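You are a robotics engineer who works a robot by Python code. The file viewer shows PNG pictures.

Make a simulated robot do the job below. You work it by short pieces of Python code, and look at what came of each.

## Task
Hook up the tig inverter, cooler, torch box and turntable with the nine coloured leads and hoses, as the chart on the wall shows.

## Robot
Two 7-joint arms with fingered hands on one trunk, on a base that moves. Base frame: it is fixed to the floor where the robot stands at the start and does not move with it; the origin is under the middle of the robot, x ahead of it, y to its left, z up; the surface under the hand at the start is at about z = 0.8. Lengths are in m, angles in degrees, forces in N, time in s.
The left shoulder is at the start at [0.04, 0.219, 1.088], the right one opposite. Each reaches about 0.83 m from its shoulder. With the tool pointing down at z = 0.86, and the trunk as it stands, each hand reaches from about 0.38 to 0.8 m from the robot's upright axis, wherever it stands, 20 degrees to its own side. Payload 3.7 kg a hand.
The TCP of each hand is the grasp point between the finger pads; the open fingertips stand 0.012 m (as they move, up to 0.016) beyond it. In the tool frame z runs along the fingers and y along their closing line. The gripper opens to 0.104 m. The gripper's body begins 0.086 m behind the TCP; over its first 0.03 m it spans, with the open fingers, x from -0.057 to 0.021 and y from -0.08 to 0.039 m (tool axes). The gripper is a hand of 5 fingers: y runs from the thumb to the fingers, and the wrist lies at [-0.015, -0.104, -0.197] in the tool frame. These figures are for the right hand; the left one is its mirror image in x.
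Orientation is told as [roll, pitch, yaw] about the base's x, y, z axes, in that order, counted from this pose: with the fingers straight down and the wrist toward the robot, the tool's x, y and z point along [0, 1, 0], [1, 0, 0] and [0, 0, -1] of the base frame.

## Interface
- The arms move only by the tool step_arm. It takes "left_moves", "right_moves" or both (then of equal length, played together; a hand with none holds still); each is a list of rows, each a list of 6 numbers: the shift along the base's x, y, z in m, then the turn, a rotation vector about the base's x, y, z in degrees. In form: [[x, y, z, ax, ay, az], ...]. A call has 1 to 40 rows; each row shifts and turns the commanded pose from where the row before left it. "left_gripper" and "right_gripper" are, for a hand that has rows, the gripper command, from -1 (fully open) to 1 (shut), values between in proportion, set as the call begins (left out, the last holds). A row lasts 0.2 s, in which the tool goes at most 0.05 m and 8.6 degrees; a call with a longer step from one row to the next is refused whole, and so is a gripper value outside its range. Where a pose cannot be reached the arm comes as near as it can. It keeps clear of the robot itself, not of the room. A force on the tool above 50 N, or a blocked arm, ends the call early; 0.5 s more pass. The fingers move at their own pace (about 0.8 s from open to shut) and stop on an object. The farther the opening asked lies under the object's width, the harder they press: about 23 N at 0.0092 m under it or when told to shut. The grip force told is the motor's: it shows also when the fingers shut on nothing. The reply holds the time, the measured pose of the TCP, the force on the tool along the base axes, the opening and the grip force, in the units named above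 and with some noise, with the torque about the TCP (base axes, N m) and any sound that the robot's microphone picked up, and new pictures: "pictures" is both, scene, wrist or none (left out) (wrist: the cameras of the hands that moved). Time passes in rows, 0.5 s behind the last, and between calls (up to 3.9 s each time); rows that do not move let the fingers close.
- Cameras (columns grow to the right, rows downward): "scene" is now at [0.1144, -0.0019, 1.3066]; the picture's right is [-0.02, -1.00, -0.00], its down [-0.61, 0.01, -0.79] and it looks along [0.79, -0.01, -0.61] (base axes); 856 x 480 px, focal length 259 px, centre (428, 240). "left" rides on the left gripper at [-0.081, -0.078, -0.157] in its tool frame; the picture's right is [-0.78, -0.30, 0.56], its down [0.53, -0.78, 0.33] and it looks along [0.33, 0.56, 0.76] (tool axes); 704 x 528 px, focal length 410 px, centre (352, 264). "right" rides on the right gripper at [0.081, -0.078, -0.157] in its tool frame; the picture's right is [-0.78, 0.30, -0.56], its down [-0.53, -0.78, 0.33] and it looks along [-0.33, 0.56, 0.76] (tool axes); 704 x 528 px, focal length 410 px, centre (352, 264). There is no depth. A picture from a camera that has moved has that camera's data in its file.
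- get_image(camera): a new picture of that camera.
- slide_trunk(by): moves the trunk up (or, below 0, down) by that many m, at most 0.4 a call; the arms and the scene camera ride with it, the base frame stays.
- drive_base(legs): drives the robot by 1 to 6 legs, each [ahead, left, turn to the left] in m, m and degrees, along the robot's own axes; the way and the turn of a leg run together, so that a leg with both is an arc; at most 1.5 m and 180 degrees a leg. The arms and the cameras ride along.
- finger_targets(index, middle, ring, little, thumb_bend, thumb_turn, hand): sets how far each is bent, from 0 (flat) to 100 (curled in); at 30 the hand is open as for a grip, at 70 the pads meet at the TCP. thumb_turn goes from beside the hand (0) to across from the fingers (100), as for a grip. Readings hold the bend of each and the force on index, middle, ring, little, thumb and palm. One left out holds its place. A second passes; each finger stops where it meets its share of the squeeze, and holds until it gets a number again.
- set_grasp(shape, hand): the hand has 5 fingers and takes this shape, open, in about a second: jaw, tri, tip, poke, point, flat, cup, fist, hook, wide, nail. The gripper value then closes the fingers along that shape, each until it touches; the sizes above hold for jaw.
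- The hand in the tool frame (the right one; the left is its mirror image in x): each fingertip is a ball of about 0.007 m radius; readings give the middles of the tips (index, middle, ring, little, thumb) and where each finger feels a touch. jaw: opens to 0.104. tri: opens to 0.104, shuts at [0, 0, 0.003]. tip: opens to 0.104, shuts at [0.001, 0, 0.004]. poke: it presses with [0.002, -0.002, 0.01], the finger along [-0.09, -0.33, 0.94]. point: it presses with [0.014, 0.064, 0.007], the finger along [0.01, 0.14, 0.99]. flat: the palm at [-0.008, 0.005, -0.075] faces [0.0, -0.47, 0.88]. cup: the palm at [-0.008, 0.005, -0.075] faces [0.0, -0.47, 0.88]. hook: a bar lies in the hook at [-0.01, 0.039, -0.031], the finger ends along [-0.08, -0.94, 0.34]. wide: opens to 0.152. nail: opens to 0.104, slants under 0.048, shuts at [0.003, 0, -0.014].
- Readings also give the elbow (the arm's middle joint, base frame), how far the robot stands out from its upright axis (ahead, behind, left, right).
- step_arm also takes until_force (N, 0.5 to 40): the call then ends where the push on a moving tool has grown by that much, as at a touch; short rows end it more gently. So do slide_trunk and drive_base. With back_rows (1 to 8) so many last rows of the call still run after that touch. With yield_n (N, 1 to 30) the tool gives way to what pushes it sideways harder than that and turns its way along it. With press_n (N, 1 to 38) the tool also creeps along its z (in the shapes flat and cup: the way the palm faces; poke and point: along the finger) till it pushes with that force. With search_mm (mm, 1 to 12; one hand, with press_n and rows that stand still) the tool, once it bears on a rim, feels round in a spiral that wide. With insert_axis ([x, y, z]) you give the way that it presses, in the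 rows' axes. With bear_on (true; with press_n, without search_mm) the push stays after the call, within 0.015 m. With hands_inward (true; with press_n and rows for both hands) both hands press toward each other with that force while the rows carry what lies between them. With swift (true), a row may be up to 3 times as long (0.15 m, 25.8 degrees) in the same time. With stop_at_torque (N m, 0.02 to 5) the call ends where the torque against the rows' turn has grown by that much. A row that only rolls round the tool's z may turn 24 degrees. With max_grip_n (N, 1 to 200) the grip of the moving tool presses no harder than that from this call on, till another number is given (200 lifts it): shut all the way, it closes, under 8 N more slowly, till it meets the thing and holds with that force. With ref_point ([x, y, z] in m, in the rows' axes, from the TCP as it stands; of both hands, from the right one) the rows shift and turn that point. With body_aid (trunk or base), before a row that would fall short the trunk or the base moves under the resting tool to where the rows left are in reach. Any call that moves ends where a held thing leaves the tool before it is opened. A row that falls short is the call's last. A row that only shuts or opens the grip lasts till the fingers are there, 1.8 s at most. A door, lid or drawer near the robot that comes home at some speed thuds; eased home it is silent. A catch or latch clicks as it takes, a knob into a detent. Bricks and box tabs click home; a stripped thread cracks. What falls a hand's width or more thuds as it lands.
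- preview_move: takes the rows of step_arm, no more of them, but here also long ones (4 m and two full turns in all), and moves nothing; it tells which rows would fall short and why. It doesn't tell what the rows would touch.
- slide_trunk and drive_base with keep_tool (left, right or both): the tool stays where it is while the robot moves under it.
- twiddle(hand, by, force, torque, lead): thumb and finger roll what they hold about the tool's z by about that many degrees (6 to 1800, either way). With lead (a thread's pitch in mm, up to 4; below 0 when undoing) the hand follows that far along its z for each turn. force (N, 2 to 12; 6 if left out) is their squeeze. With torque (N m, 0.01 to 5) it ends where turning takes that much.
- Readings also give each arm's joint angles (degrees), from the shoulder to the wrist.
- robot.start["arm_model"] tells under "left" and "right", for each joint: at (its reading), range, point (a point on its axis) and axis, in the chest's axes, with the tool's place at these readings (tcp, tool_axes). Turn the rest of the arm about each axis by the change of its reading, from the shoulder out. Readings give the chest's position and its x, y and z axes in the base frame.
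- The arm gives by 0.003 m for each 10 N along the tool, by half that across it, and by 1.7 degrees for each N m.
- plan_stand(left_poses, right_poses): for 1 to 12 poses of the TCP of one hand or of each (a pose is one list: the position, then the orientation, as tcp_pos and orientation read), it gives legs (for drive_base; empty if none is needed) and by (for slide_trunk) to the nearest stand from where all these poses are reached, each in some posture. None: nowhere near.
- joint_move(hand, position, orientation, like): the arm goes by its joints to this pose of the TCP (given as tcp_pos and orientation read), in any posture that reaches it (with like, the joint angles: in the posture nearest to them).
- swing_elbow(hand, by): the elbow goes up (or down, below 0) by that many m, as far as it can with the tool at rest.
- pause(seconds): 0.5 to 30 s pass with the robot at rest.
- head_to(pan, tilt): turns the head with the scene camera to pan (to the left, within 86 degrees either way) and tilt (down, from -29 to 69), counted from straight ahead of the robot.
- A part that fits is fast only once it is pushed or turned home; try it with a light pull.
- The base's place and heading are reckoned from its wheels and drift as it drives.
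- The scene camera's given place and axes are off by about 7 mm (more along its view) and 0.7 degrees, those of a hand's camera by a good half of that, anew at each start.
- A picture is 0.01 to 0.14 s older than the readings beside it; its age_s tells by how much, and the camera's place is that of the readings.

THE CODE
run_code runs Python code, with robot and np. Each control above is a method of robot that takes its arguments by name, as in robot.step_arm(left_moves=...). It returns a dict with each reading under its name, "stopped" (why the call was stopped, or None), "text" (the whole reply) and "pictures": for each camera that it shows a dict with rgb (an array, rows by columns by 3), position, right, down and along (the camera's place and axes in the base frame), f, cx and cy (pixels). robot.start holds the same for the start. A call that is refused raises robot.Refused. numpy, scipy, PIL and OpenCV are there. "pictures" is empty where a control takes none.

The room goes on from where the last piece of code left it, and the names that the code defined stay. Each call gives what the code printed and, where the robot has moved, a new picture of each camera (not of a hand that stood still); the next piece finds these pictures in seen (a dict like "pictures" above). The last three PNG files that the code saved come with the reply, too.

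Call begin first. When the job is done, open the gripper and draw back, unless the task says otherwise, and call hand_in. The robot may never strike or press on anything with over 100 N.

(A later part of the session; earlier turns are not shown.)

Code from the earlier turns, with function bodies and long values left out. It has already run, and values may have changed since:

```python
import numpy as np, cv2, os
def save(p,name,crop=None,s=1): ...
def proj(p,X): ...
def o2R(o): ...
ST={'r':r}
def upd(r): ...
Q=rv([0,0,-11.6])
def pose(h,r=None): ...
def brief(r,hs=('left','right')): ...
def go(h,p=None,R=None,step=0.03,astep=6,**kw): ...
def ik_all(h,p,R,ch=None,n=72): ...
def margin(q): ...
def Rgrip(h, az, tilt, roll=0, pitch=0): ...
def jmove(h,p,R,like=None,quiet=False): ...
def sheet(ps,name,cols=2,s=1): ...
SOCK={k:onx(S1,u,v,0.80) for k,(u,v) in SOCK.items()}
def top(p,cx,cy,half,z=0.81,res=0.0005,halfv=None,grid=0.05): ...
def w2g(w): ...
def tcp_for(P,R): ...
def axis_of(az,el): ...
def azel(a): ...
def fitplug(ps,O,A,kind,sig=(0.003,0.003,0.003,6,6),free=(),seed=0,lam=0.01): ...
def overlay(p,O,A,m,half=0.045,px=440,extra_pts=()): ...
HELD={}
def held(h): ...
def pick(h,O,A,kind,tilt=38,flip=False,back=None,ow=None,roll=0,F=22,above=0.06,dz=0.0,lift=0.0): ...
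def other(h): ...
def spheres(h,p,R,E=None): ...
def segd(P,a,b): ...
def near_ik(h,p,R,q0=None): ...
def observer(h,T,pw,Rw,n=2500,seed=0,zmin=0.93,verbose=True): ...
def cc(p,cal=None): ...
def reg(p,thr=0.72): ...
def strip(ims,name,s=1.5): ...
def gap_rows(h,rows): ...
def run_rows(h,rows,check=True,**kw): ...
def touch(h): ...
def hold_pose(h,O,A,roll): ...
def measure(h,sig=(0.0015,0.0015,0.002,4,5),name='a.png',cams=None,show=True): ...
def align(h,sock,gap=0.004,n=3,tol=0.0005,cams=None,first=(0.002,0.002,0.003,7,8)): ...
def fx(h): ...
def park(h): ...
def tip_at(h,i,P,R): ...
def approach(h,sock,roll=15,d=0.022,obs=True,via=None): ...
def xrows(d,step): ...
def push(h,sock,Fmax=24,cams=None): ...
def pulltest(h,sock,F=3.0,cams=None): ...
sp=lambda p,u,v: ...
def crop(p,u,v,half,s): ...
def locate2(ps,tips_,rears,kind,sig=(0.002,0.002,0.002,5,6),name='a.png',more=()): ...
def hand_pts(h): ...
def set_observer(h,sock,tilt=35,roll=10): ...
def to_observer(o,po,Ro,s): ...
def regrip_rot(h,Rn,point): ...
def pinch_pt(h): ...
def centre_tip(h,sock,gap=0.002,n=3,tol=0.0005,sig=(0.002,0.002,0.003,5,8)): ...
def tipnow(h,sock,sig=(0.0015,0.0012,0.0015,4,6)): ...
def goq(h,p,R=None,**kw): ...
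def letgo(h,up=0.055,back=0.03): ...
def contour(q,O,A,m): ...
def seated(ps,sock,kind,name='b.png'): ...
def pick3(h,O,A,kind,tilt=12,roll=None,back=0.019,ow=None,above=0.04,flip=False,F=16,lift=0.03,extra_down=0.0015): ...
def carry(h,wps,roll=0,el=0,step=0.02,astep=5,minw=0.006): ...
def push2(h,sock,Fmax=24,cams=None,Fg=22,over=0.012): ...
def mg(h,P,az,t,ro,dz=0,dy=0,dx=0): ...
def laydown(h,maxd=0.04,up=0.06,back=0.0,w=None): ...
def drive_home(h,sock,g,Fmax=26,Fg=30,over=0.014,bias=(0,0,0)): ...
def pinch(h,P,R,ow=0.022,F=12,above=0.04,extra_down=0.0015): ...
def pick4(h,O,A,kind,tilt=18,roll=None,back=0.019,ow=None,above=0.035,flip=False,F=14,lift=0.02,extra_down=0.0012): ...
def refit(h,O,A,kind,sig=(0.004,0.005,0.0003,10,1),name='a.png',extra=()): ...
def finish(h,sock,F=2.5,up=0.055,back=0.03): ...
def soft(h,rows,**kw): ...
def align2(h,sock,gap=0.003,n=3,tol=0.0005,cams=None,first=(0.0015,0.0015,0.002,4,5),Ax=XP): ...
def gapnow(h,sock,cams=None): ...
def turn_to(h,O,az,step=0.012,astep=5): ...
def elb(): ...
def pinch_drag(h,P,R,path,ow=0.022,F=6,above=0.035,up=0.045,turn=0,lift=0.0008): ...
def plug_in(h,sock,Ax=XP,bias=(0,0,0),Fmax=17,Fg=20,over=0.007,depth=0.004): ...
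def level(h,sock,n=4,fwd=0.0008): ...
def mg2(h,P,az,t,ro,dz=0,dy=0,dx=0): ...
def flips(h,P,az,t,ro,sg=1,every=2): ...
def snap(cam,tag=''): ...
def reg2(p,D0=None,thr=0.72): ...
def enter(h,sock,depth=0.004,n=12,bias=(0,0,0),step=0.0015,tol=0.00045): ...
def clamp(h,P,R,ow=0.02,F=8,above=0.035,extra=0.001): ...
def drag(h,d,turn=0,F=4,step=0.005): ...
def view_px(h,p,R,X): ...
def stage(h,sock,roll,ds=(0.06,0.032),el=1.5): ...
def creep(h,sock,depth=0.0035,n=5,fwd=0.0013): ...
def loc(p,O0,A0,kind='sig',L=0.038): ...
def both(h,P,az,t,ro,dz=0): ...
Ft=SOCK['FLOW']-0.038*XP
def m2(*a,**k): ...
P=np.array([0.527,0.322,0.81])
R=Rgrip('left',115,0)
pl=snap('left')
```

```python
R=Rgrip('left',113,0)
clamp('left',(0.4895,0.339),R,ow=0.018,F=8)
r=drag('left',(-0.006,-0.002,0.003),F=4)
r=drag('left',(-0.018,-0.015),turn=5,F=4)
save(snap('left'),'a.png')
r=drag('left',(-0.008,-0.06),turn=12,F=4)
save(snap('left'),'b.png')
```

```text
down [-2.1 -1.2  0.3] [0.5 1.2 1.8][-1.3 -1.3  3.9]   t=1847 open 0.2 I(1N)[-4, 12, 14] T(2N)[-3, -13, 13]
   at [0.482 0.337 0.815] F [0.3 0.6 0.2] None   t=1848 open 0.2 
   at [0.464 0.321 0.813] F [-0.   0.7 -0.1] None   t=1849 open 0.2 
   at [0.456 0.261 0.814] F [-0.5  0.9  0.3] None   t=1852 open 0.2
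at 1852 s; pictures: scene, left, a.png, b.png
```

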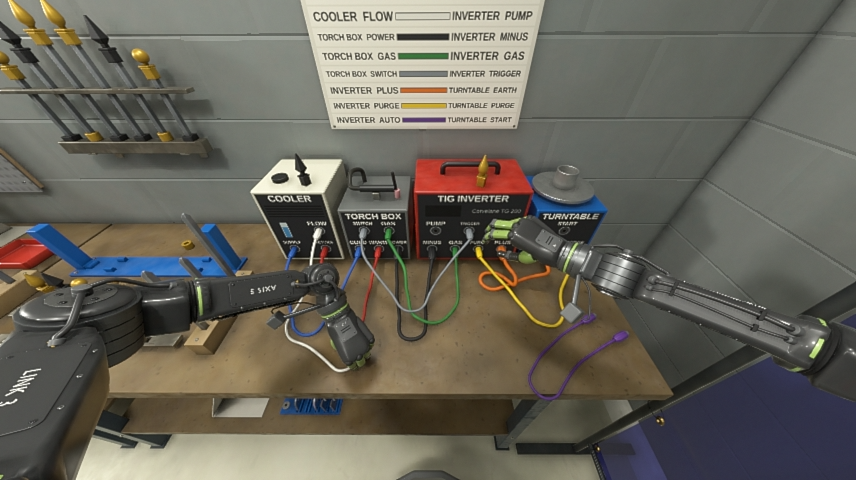

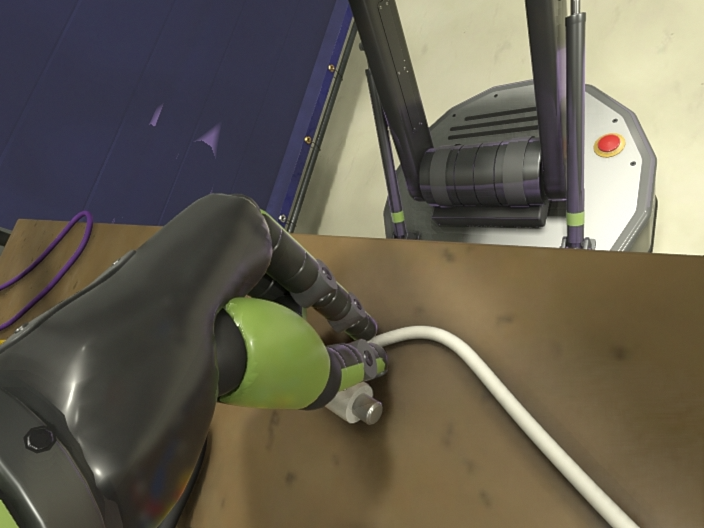

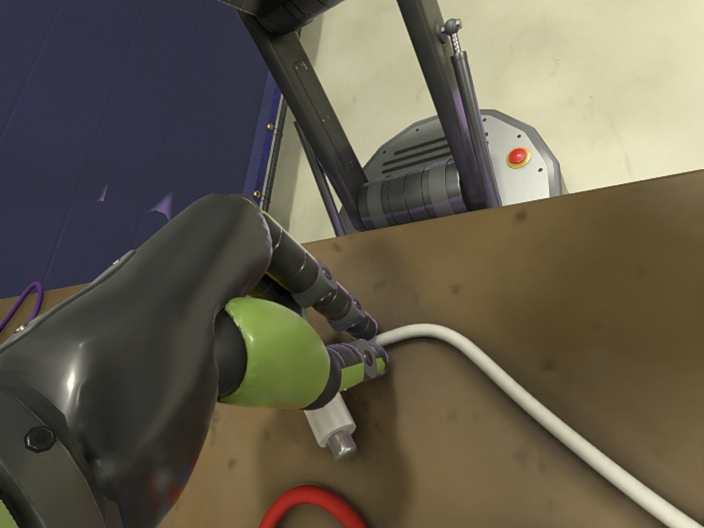

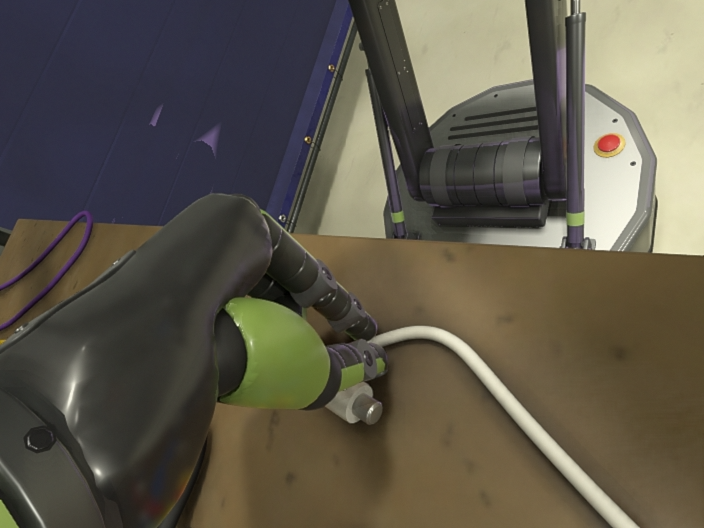

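```python
pl=snap('left');save(top(pl,0.48,0.26,0.1,z=0.81,res=0.00025),'b.png')
print(pose('left')[0])
p,R=pose('right');print(view_px('right',p,R,np.array([0.48,0.25,0.81])))
```

```text
[0.4563 0.261  0.8143]
((np.float64(-347.7751722925449), np.float64(125.16393359900349)), np.float64(0.465071982892142))
at 1852 s; pictures: b.png
```

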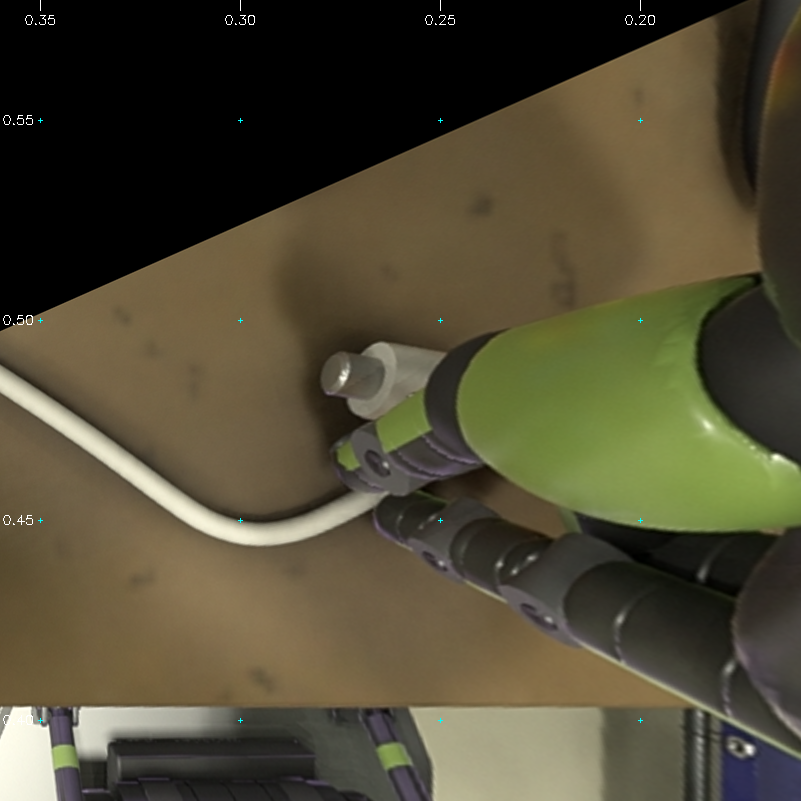

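```python
R=Rgrip('right',110,30);p=np.array([0.50,-0.06,0.97])
q,E=ik_all('right',p,R,n=36);m=margin(q);ok=(q[:,5]<0)&(E[:,2]>0.95)&(E[:,1]>-0.44)
i=np.where(ok,m,-99).argmax();print(q[i].round(),m[i],E[i],view_px('right',p,R,np.array([0.48,0.25,0.81])))
print(near_ik('right',p,R))
_,ql,El=near_ik('left',*pose('left'));C,Rs=spheres('left',*pose('left'),El);C2,R2=spheres('right',p,R,E[i]);print((np.linalg.norm(C[:,None]-C2[None],axis=2)-Rs[:,None]-R2[None]).min())
print([ (y,az,m2('right',np.array([0.485,y,0.81]),az,23,-7)[0]) for y in (0.25,0.22) for az in (50,65,80)])
```

```text
[  99.   66. -120.  120.   81.  -23.   46.] 24.12225119219289 [ 0.2649 -0.4116  1.238 ] ((np.float64(69.0025239821253), np.float64(229.3837252676411)), np.float64(0.48538369701018025))
(np.float64(24.12225119219289), array([  99.21  ,   66.0775, -119.8252,  119.8777,  -99.1911,   23.3721, -134.3427]), array([ 0.2649, -0.4116,  1.238 ]))
0.2628860027041008
[(0.25, 50, 9), (0.25, 65, 16), (0.25, 80, 23), (0.22, 50, 14), (0.22, 65, 22), (0.22, 80, 29)]
at 1852 s; pictures: none, as the robot has not moved
```

```python
R=Rgrip('right',105,32);p=np.array([0.49,0.0,0.97])
q,E=ik_all('right',p,R,n=36);m=margin(q);ok=(q[:,5]<0)&(E[:,2]>0.95)&(E[:,1]>-0.42)
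i=np.where(ok,m,-99).argmax();print(q[i].round(),m[i],E[i])
jmove('right',p,R,like=q[i])
pr=snap('right');save(pr,'a.png',s=1.5)
u=np.ravel(proj(pr,np.array([0.48,0.25,0.81])))[:2];print(u)
```

```text
[ 104.   55. -127.  126.   42.  -24.   96.] 18.35385484111515 [ 0.3114 -0.3804  1.2589]
right pos [ 0.4906 -0.0002  0.97  ] ori [32.   0.  14.8] F [-0.5  0.1 -1. ] T [0.03 0.01 0.01] open 0.0342 gf 0.1 elb [ 0.31 -0.39  1.25] q [99, 57, -123, 126, 42, -25, 94]
[107.1962 281.9768]
at 1854 s; pictures: scene, right, a.png
```

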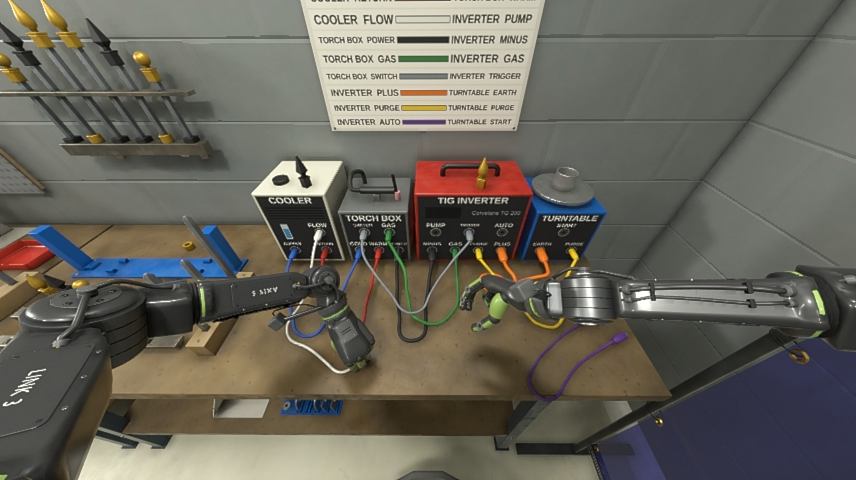

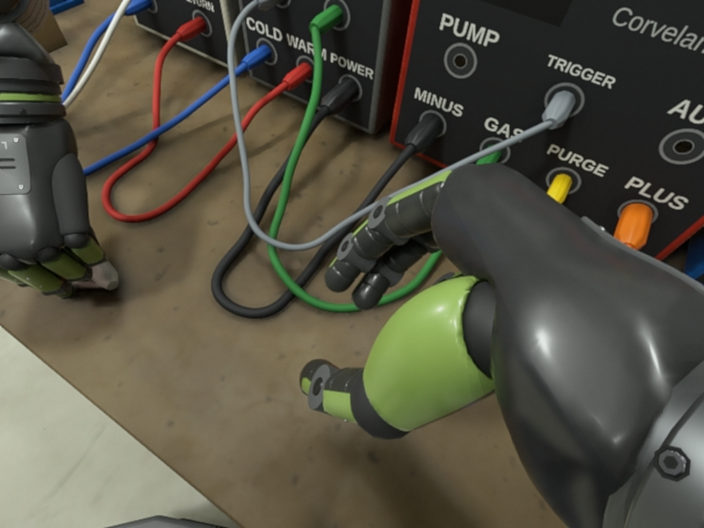

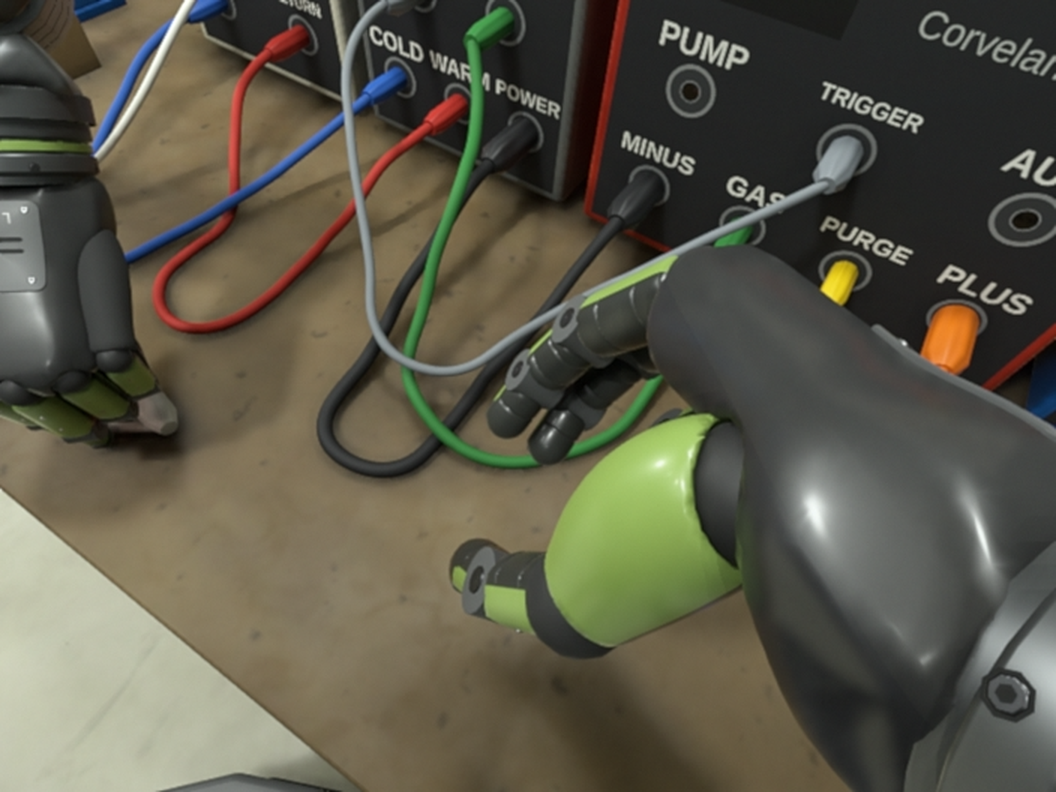

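```python
r=drag('left',(0.0,-0.06),turn=10,F=4)
a=snap('left')
r=drag('left',(-0.004,0.022),turn=12,F=4)
b=snap('left')
soft('left',[[0,0,-0.001,0,0,0],[0]*6,[0]*6,[0]*6,[0]*6],g=w2g(0.018))
c=snap('left')
p,R=pose('left');go('left',p+[0,0,0.07],R,step=0.015,quiet=True)
d=snap('left');sheet([a,b,c,d],'a.png',2)
save(top(d,0.48,0.24,0.1,z=0.81,res=0.00025),'b.png')
```

```text
at [0.456 0.201 0.814] F [ 0.  -0.2 -0.2] None   t=1857 open 0.2 
   at [0.453 0.225 0.813] F [0.1 0.3 0. ] None   t=1859 open 0.2
at 1861 s; pictures: scene, left, a.png, b.png
```

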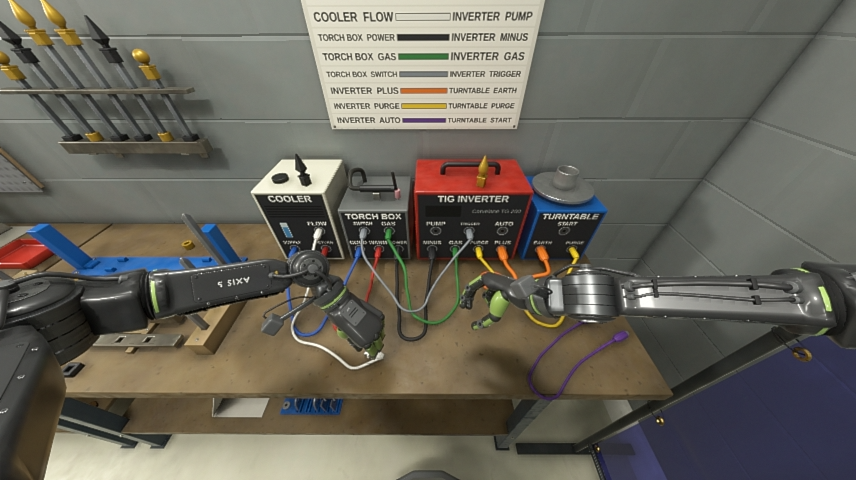

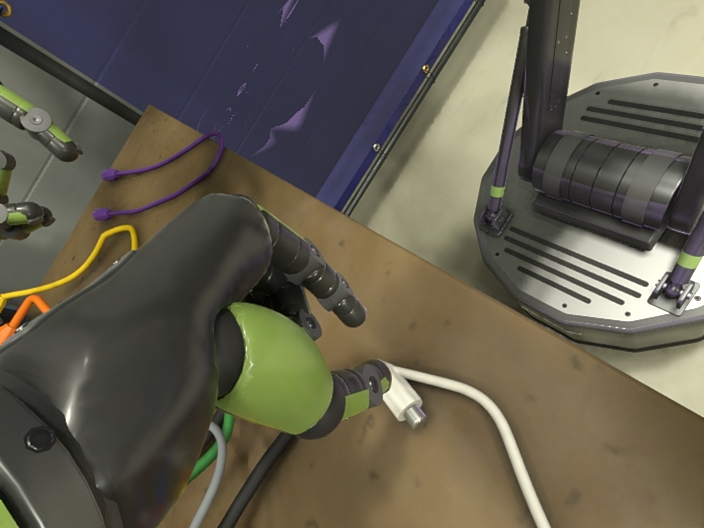

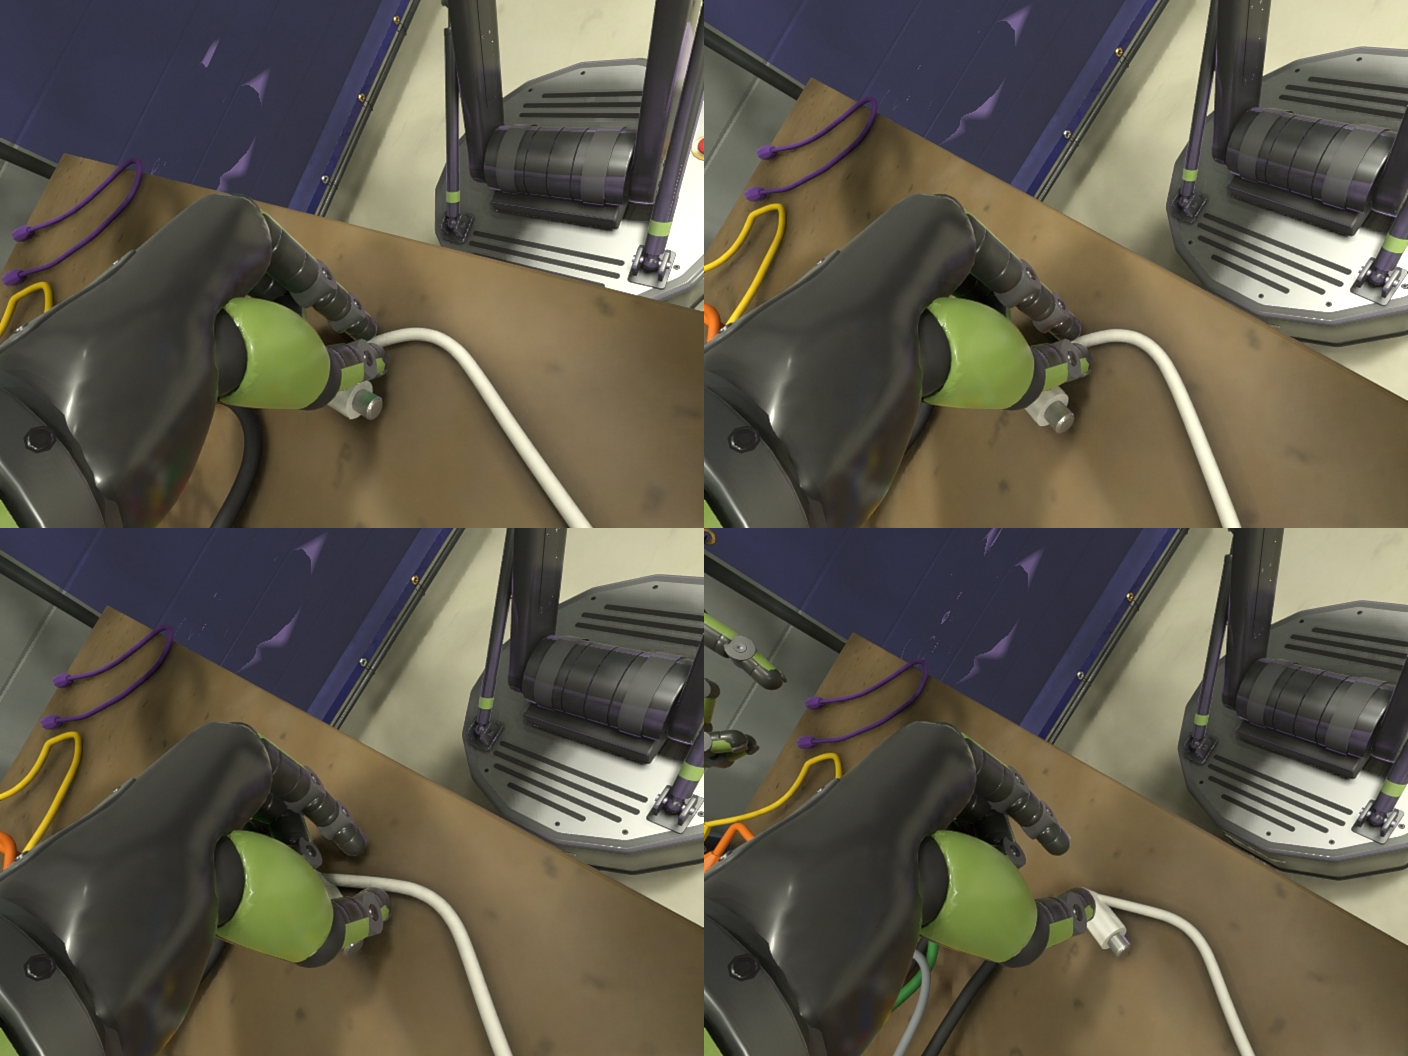

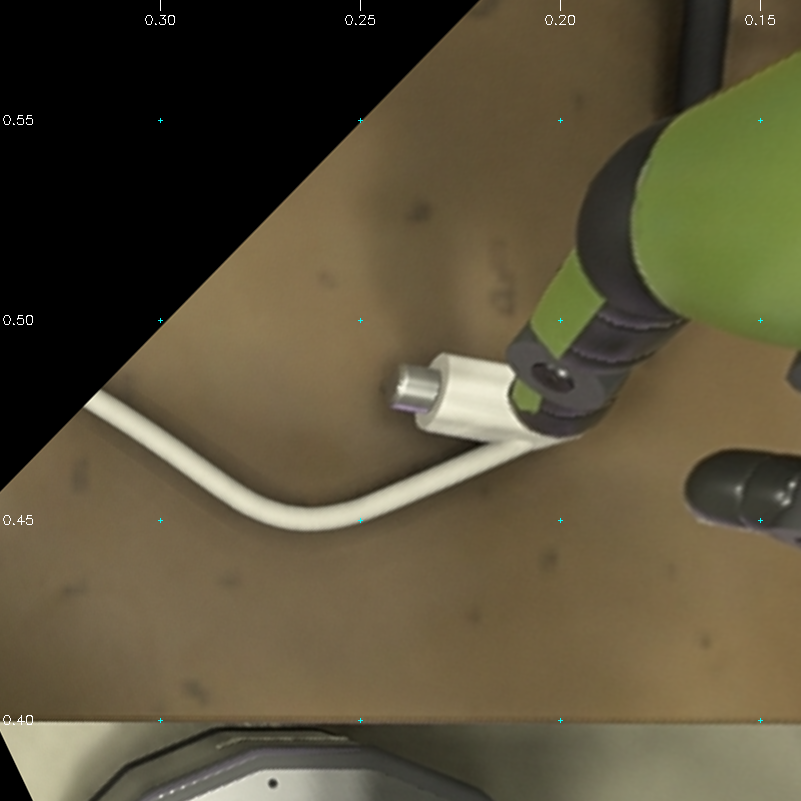

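```python
go('left',np.array([0.47,0.36,0.93]),Rgrip('left',165,-15),quiet=True)
R=Rgrip('right',82,25);go('right',np.array([0.475,0.15,0.885]),R,g=w2g(0.026),quiet=True)
pr=snap('right');pl=snap('left')
O,A,m,s=fitplug([pr,pl],np.array([0.482,0.229,0.813]),axis_of(80,8),'sig',sig=(0.004,0.004,0.004,8,10));print(O,azel(A),s)
sheet([overlay(x,O,A,m,half=0.06,px=600) for x in (pr,pl)],'a.png',2)
```

```text
[0.4812 0.2334 0.8098] (np.float64(79.28587816312877), np.float64(-0.5673835213063345)) 0.587
at 1865 s; pictures: scene, right, left, a.png
```

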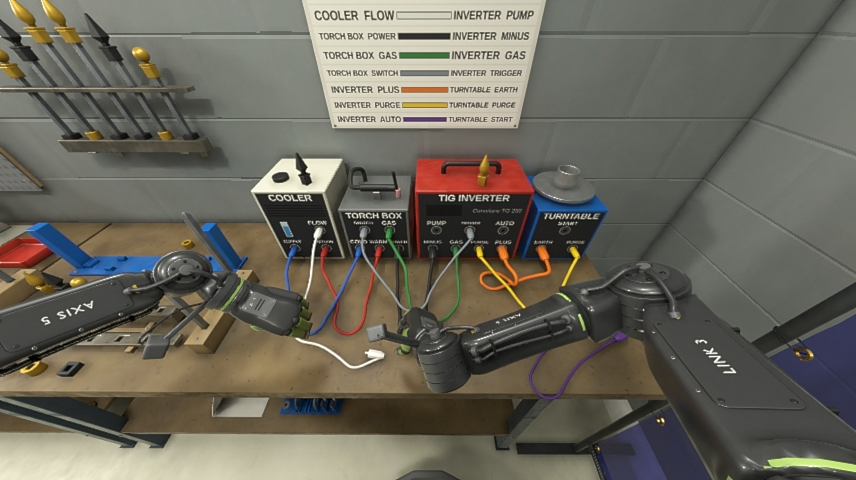

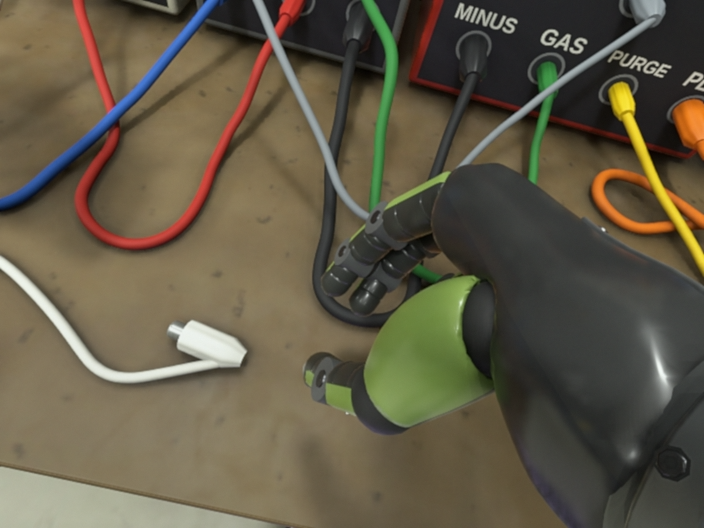

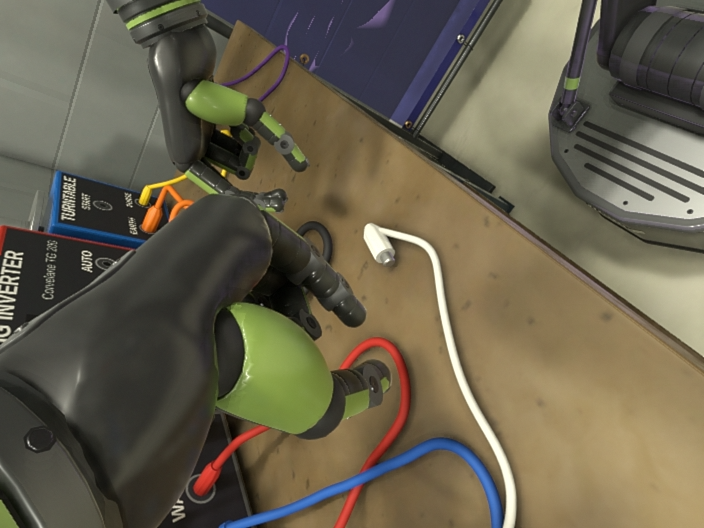

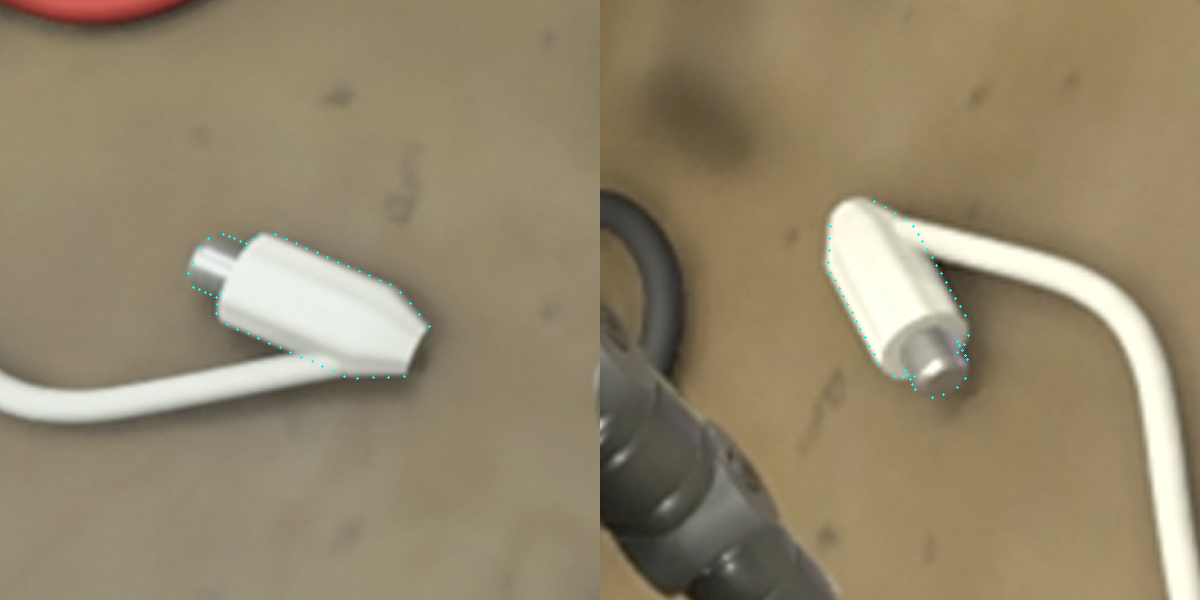

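```python
go('left',np.array([0.47,0.42,0.96]),Rgrip('left',165,-20),quiet=True)
Ow,Aw=np.array([0.4812,0.2334,0.8097]),axis_of(79.3,0)
res=loc(pr,Ow,Aw)
pick4('right',res[0],res[1],'sig',tilt=22,roll=2,back=0.0165,ow=0.026,F=11,lift=0.015)
measure('right',sig=(0.003,0.002,0.003,6,8));print(HELD['right']['O'],HELD['right']['A'],held('right'))
```

```text
plug [0.4811 0.2333 0.8096] [79.4 -0.3] score 0.543
   roll 2 down [ 0.2 -1.   3. ] touched True  half [ 0.4 -1.1  2.6] Fz 4.9 open 0.023
   shut [ 0.9 -0.3  1.9] F [1.  1.  3.1]   t=1875 open 12.3 I(5N)[9, 8, 3] M(6N)[-10, 8, 5] T(10N)[-1, -11, 1]
   t=1876 open 11.2 I(4N)[9, 9, 3] M(4N)[-8, 6, 4] T(8N)[-1, -12, 3]
   t=1877 open 11.2 I(4N)[9, 8, 3] M(4N)[-8, 6, 4] T(8N)[0, -12, 4]
[ 0.0141 -0.0021 -0.0005] [0.9947 0.1026 0.0097] (array([0.4773, 0.2285, 0.8422]), array([0.2798, 0.8924, 0.3541]))
at 1877 s; pictures: scene, right, left, a.png
```

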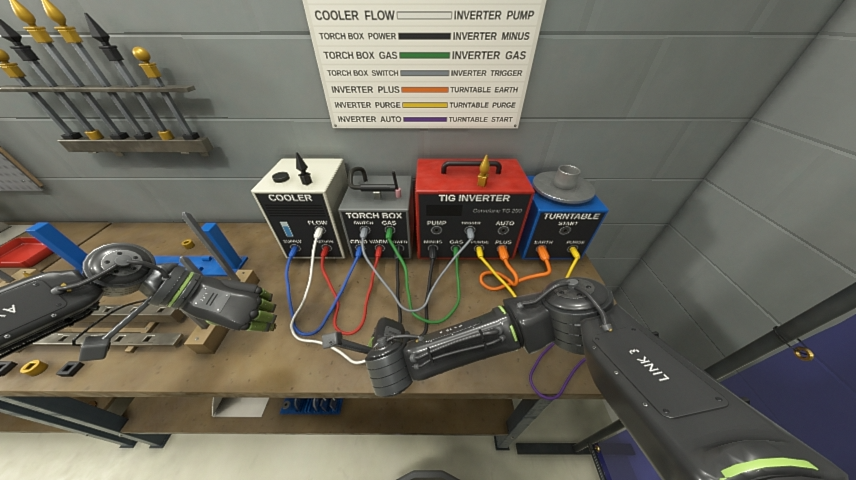

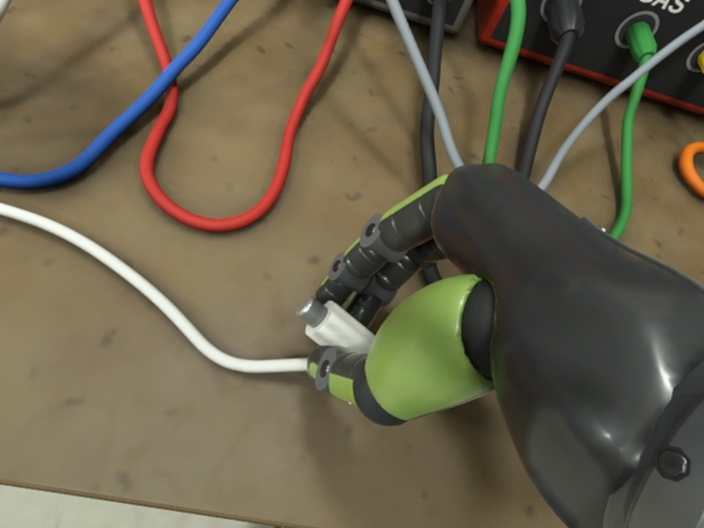

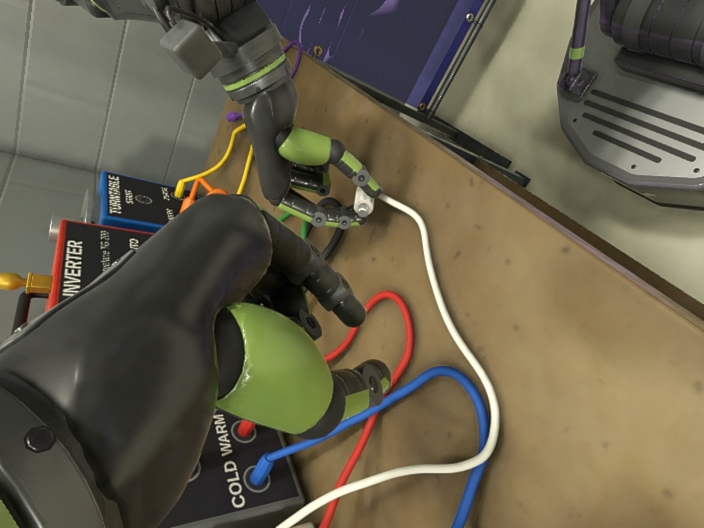

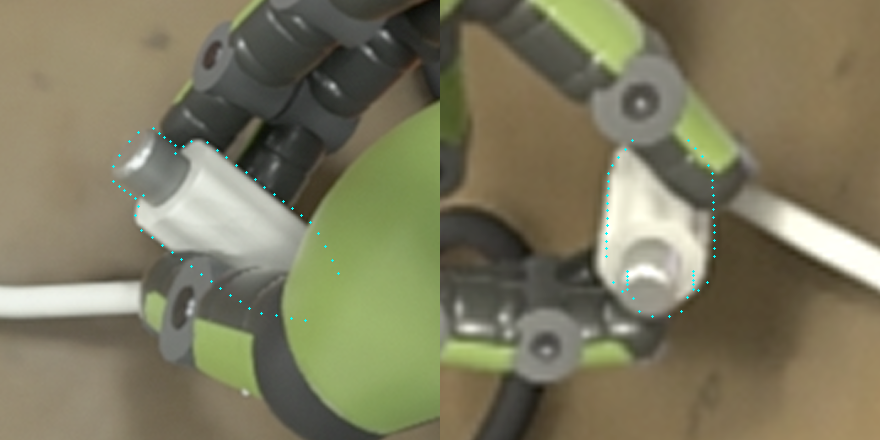

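```python
soft('right',[[0]*6]*2,g=1.0,max_grip_n=14)
ims=[]
for P,az,ro in (((0.48,0.2,0.87),70,2),((0.49,0.15,0.89),45,8),((0.52,0.11,0.90),22,12)):
    R=Rgrip('right',az,22,roll=ro);r=go('right',np.array(P),R,step=0.015,astep=4,quiet=True);print((Q.T@r['right_ft_force']).round(1),end='');touch('right')
    ims+= [snap('left'),snap('right')]
sheet(ims,'a.png',2)
```

```text
[0.1 0.3 0. ]   t=1879 open 11.7 I(6N)[9, 7, 3] M(5N)[-9, 6, 4] T(10N)[-1, -11, 2]
[ 0.4  0.4 -0.8]   t=1880 open 11.7 I(6N)[9, 8, 4] M(5N)[-9, 5, 4] T(10N)[-1, -11, 3]
[ 0.8  1.2 -0.6]   t=1882 open 11.7 I(6N)[9, 8, 3] M(5N)[-9, 6, 4] T(10N)[-1, -11, 3]
at 1882 s; pictures: scene, right, a.png
```

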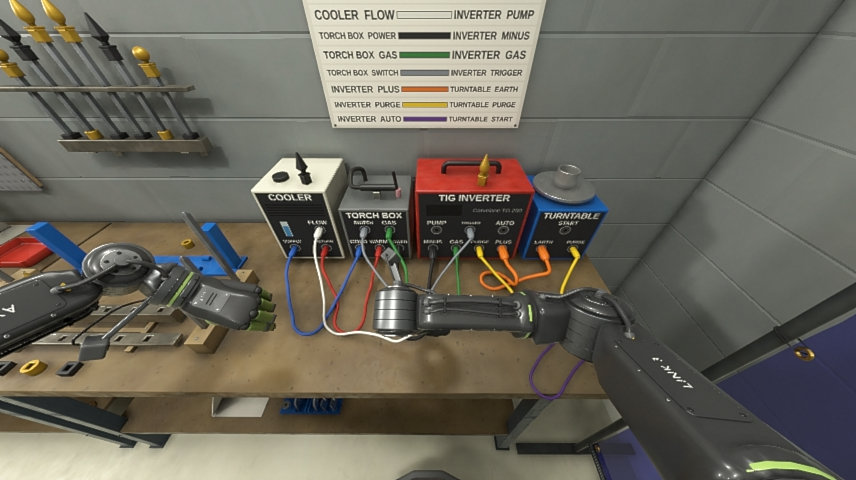

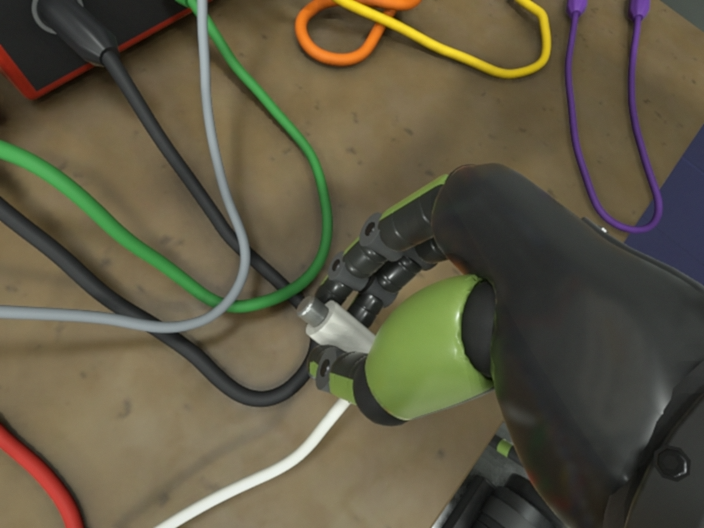

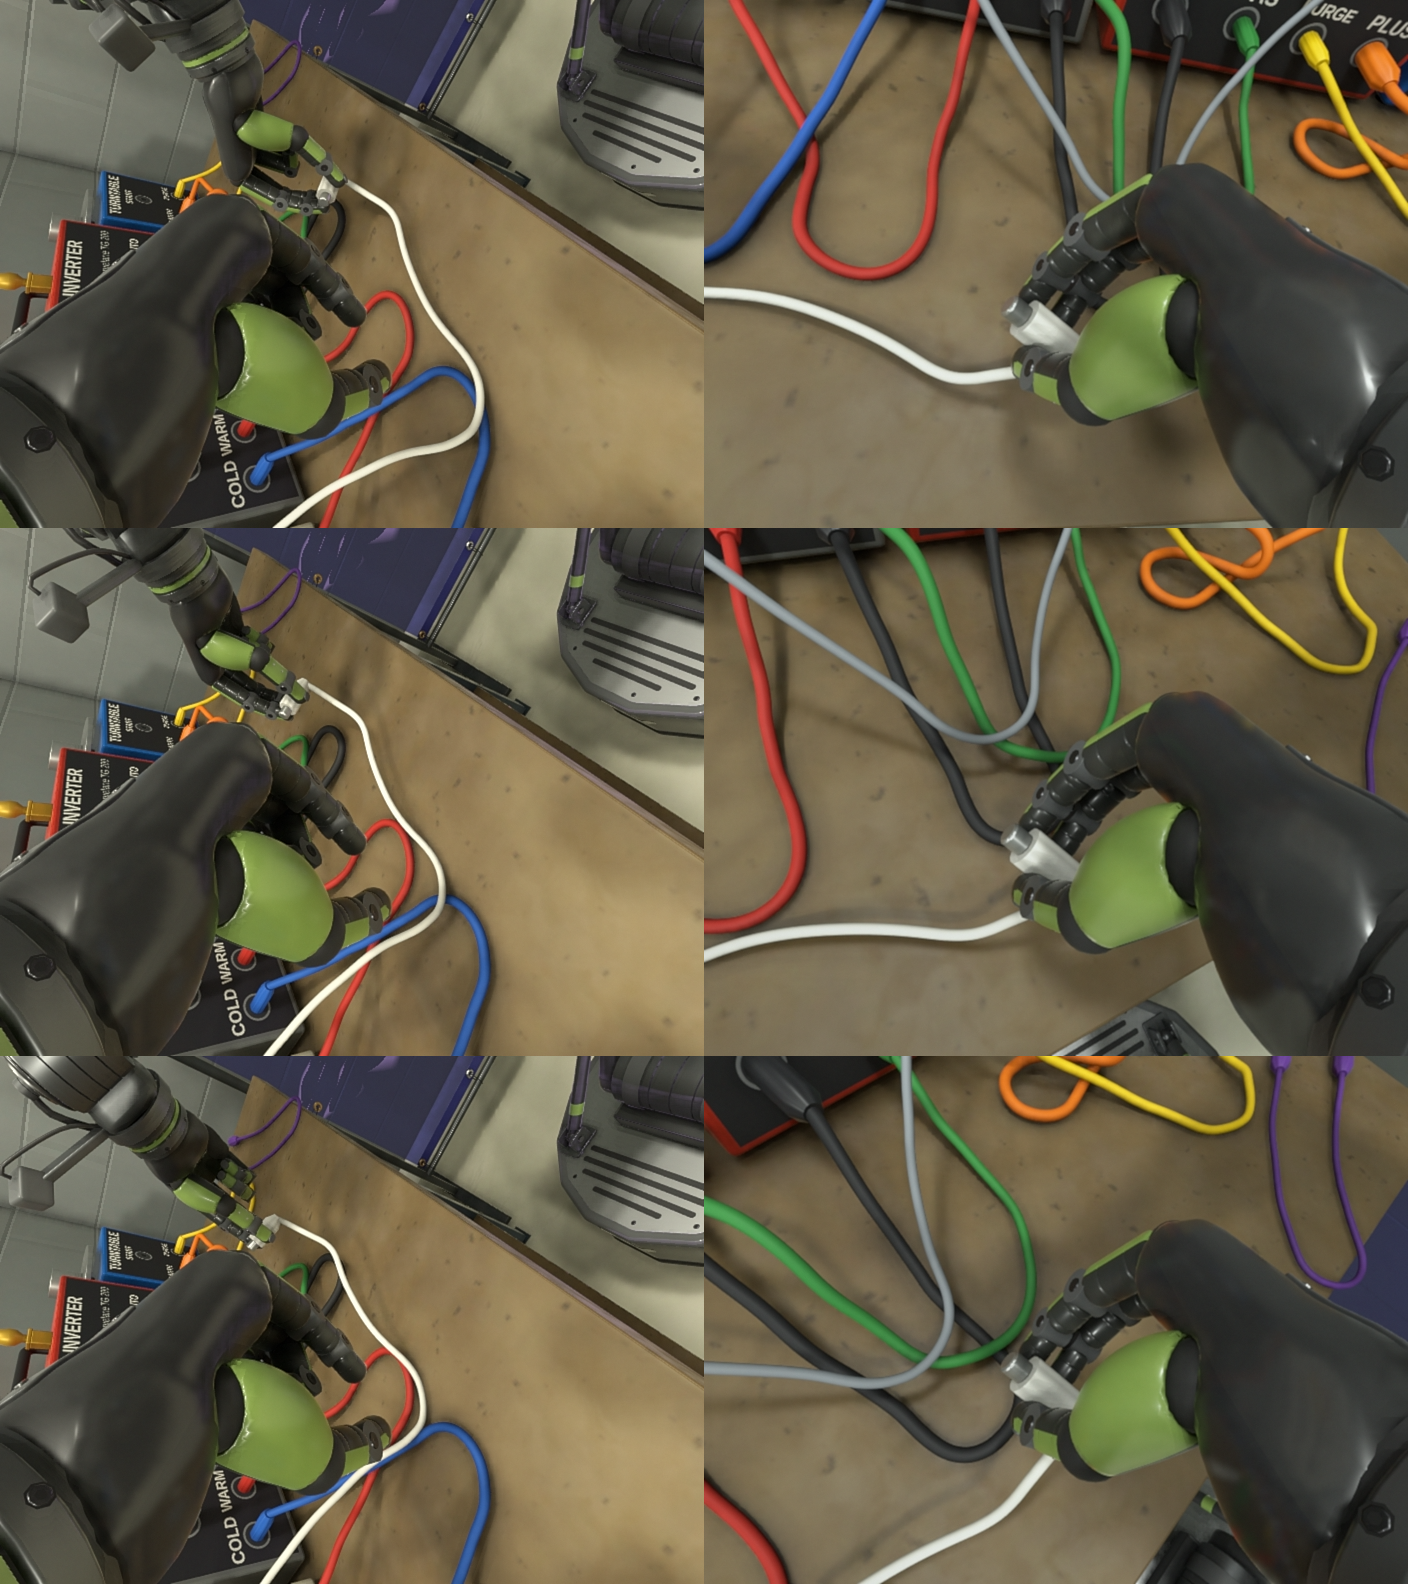

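```python
for P,az,t,ro in (((0.47,0.15,0.865),45,16,4),((0.455,0.19,0.835),58,10,0),((0.50,0.195,0.826),58,8,0),((0.535,0.20,0.824),60,8,0)):
    R=Rgrip('right',az,t,roll=ro);print(round(near_ik('right',np.array(P),R)[0]),end=' ')
    r=go('right',np.array(P),R,step=0.012,astep=4,quiet=True);print((Q.T@r['right_ft_force']).round(1),end='');touch('right')
O,A,s=measure('right',sig=(0.003,0.003,0.003,6,8));print(O,azel(A),s)
sheet([snap('left'),snap('right')],'b.png',2)
```

```text
12 [-0.1 -0.2 -0.2]   t=1884 open 12.0 I(5N)[9, 7, 3] M(6N)[-8, 5, 3] T(11N)[-1, -13, 3]
15 [0.4 0.4 0.2]   t=1885 open 12.0 I(5N)[8, 7, 4] M(6N)[-8, 7, 4] T(11N)[0, -12, 3]
17 [ 0.8 -0.5 -0.7]   t=1887 open 11.9 I(5N)[8, 7, 4] M(5N)[-8, 6, 4] T(10N)[-1, -12, 4]
17 [-0.7  0.4  0.3]   t=1888 open 11.9 I(5N)[9, 7, 4] M(6N)[-8, 6, 4] T(10N)[-1, -12, 3]
[0.5381 0.2142 0.8286] (np.float64(54.19855716054573), np.float64(10.403661466299159)) 0.449
at 1888 s; pictures: scene, right, a.png, b.png
```

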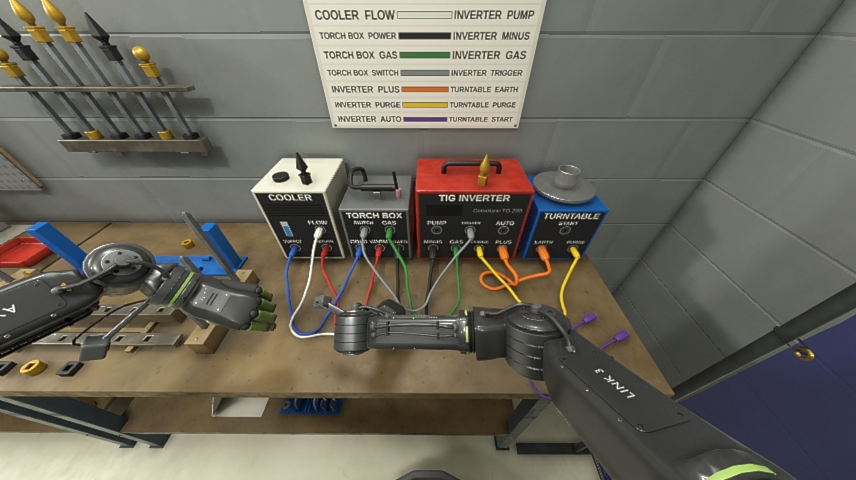

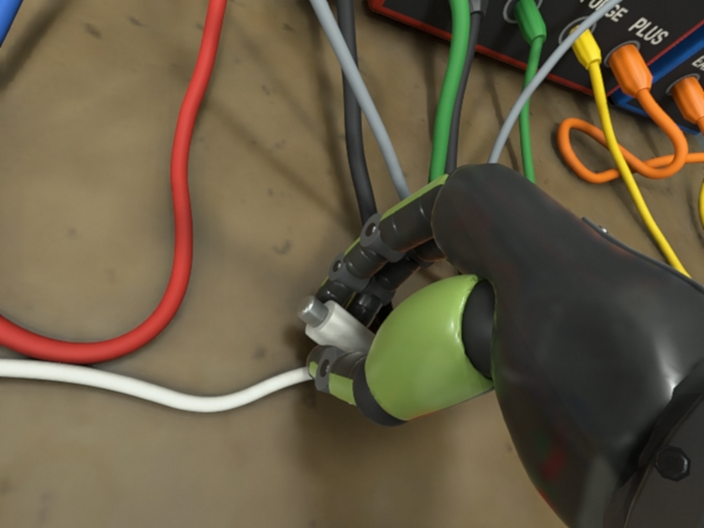

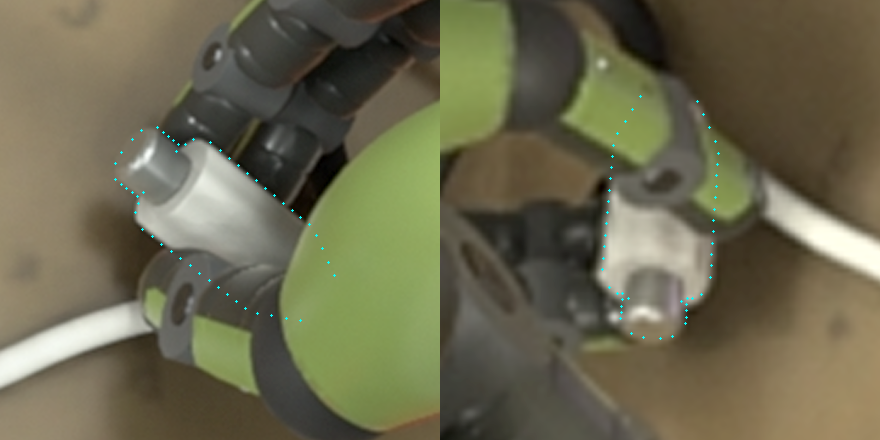

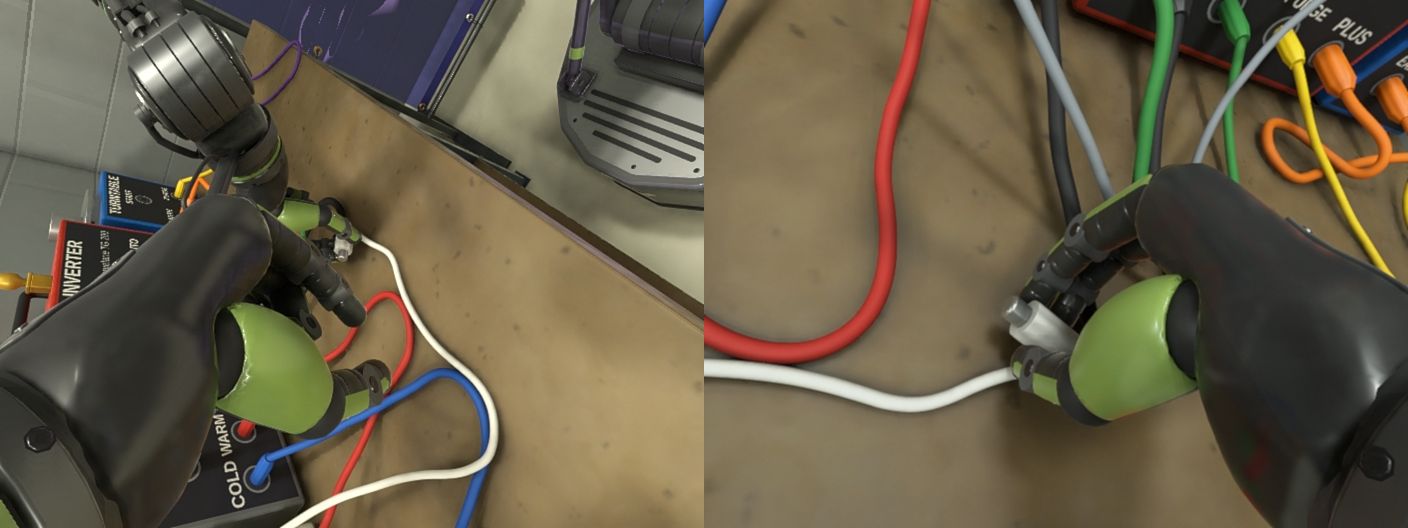

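```python
R=Rgrip('right',62,4,roll=0);p,_=pose('right');go('right',p+[0.004,0.006,0],R,step=0.01,astep=4,quiet=True)
laydown('right',maxd=0.024,up=0.06,w=0.026)
go('right',np.array([0.50,0.02,0.95]),Rgrip('right',100,30),quiet=True)
go('left',np.array([0.50,0.235,0.89]),Rgrip('left',108,0),g=w2g(0.018),quiet=True)
pl=snap('left');pr=snap('right');save(top(pl,0.51,0.24,0.1,z=0.806,res=0.00025),'a.png');save(top(pr,0.51,0.24,0.1,z=0.806,res=0.00025),'b.png')
```

```text
laid at [0.541 0.22  0.821] [56.  7.] touched True
at 1898 s; pictures: scene, right, left, a.png, b.png
```

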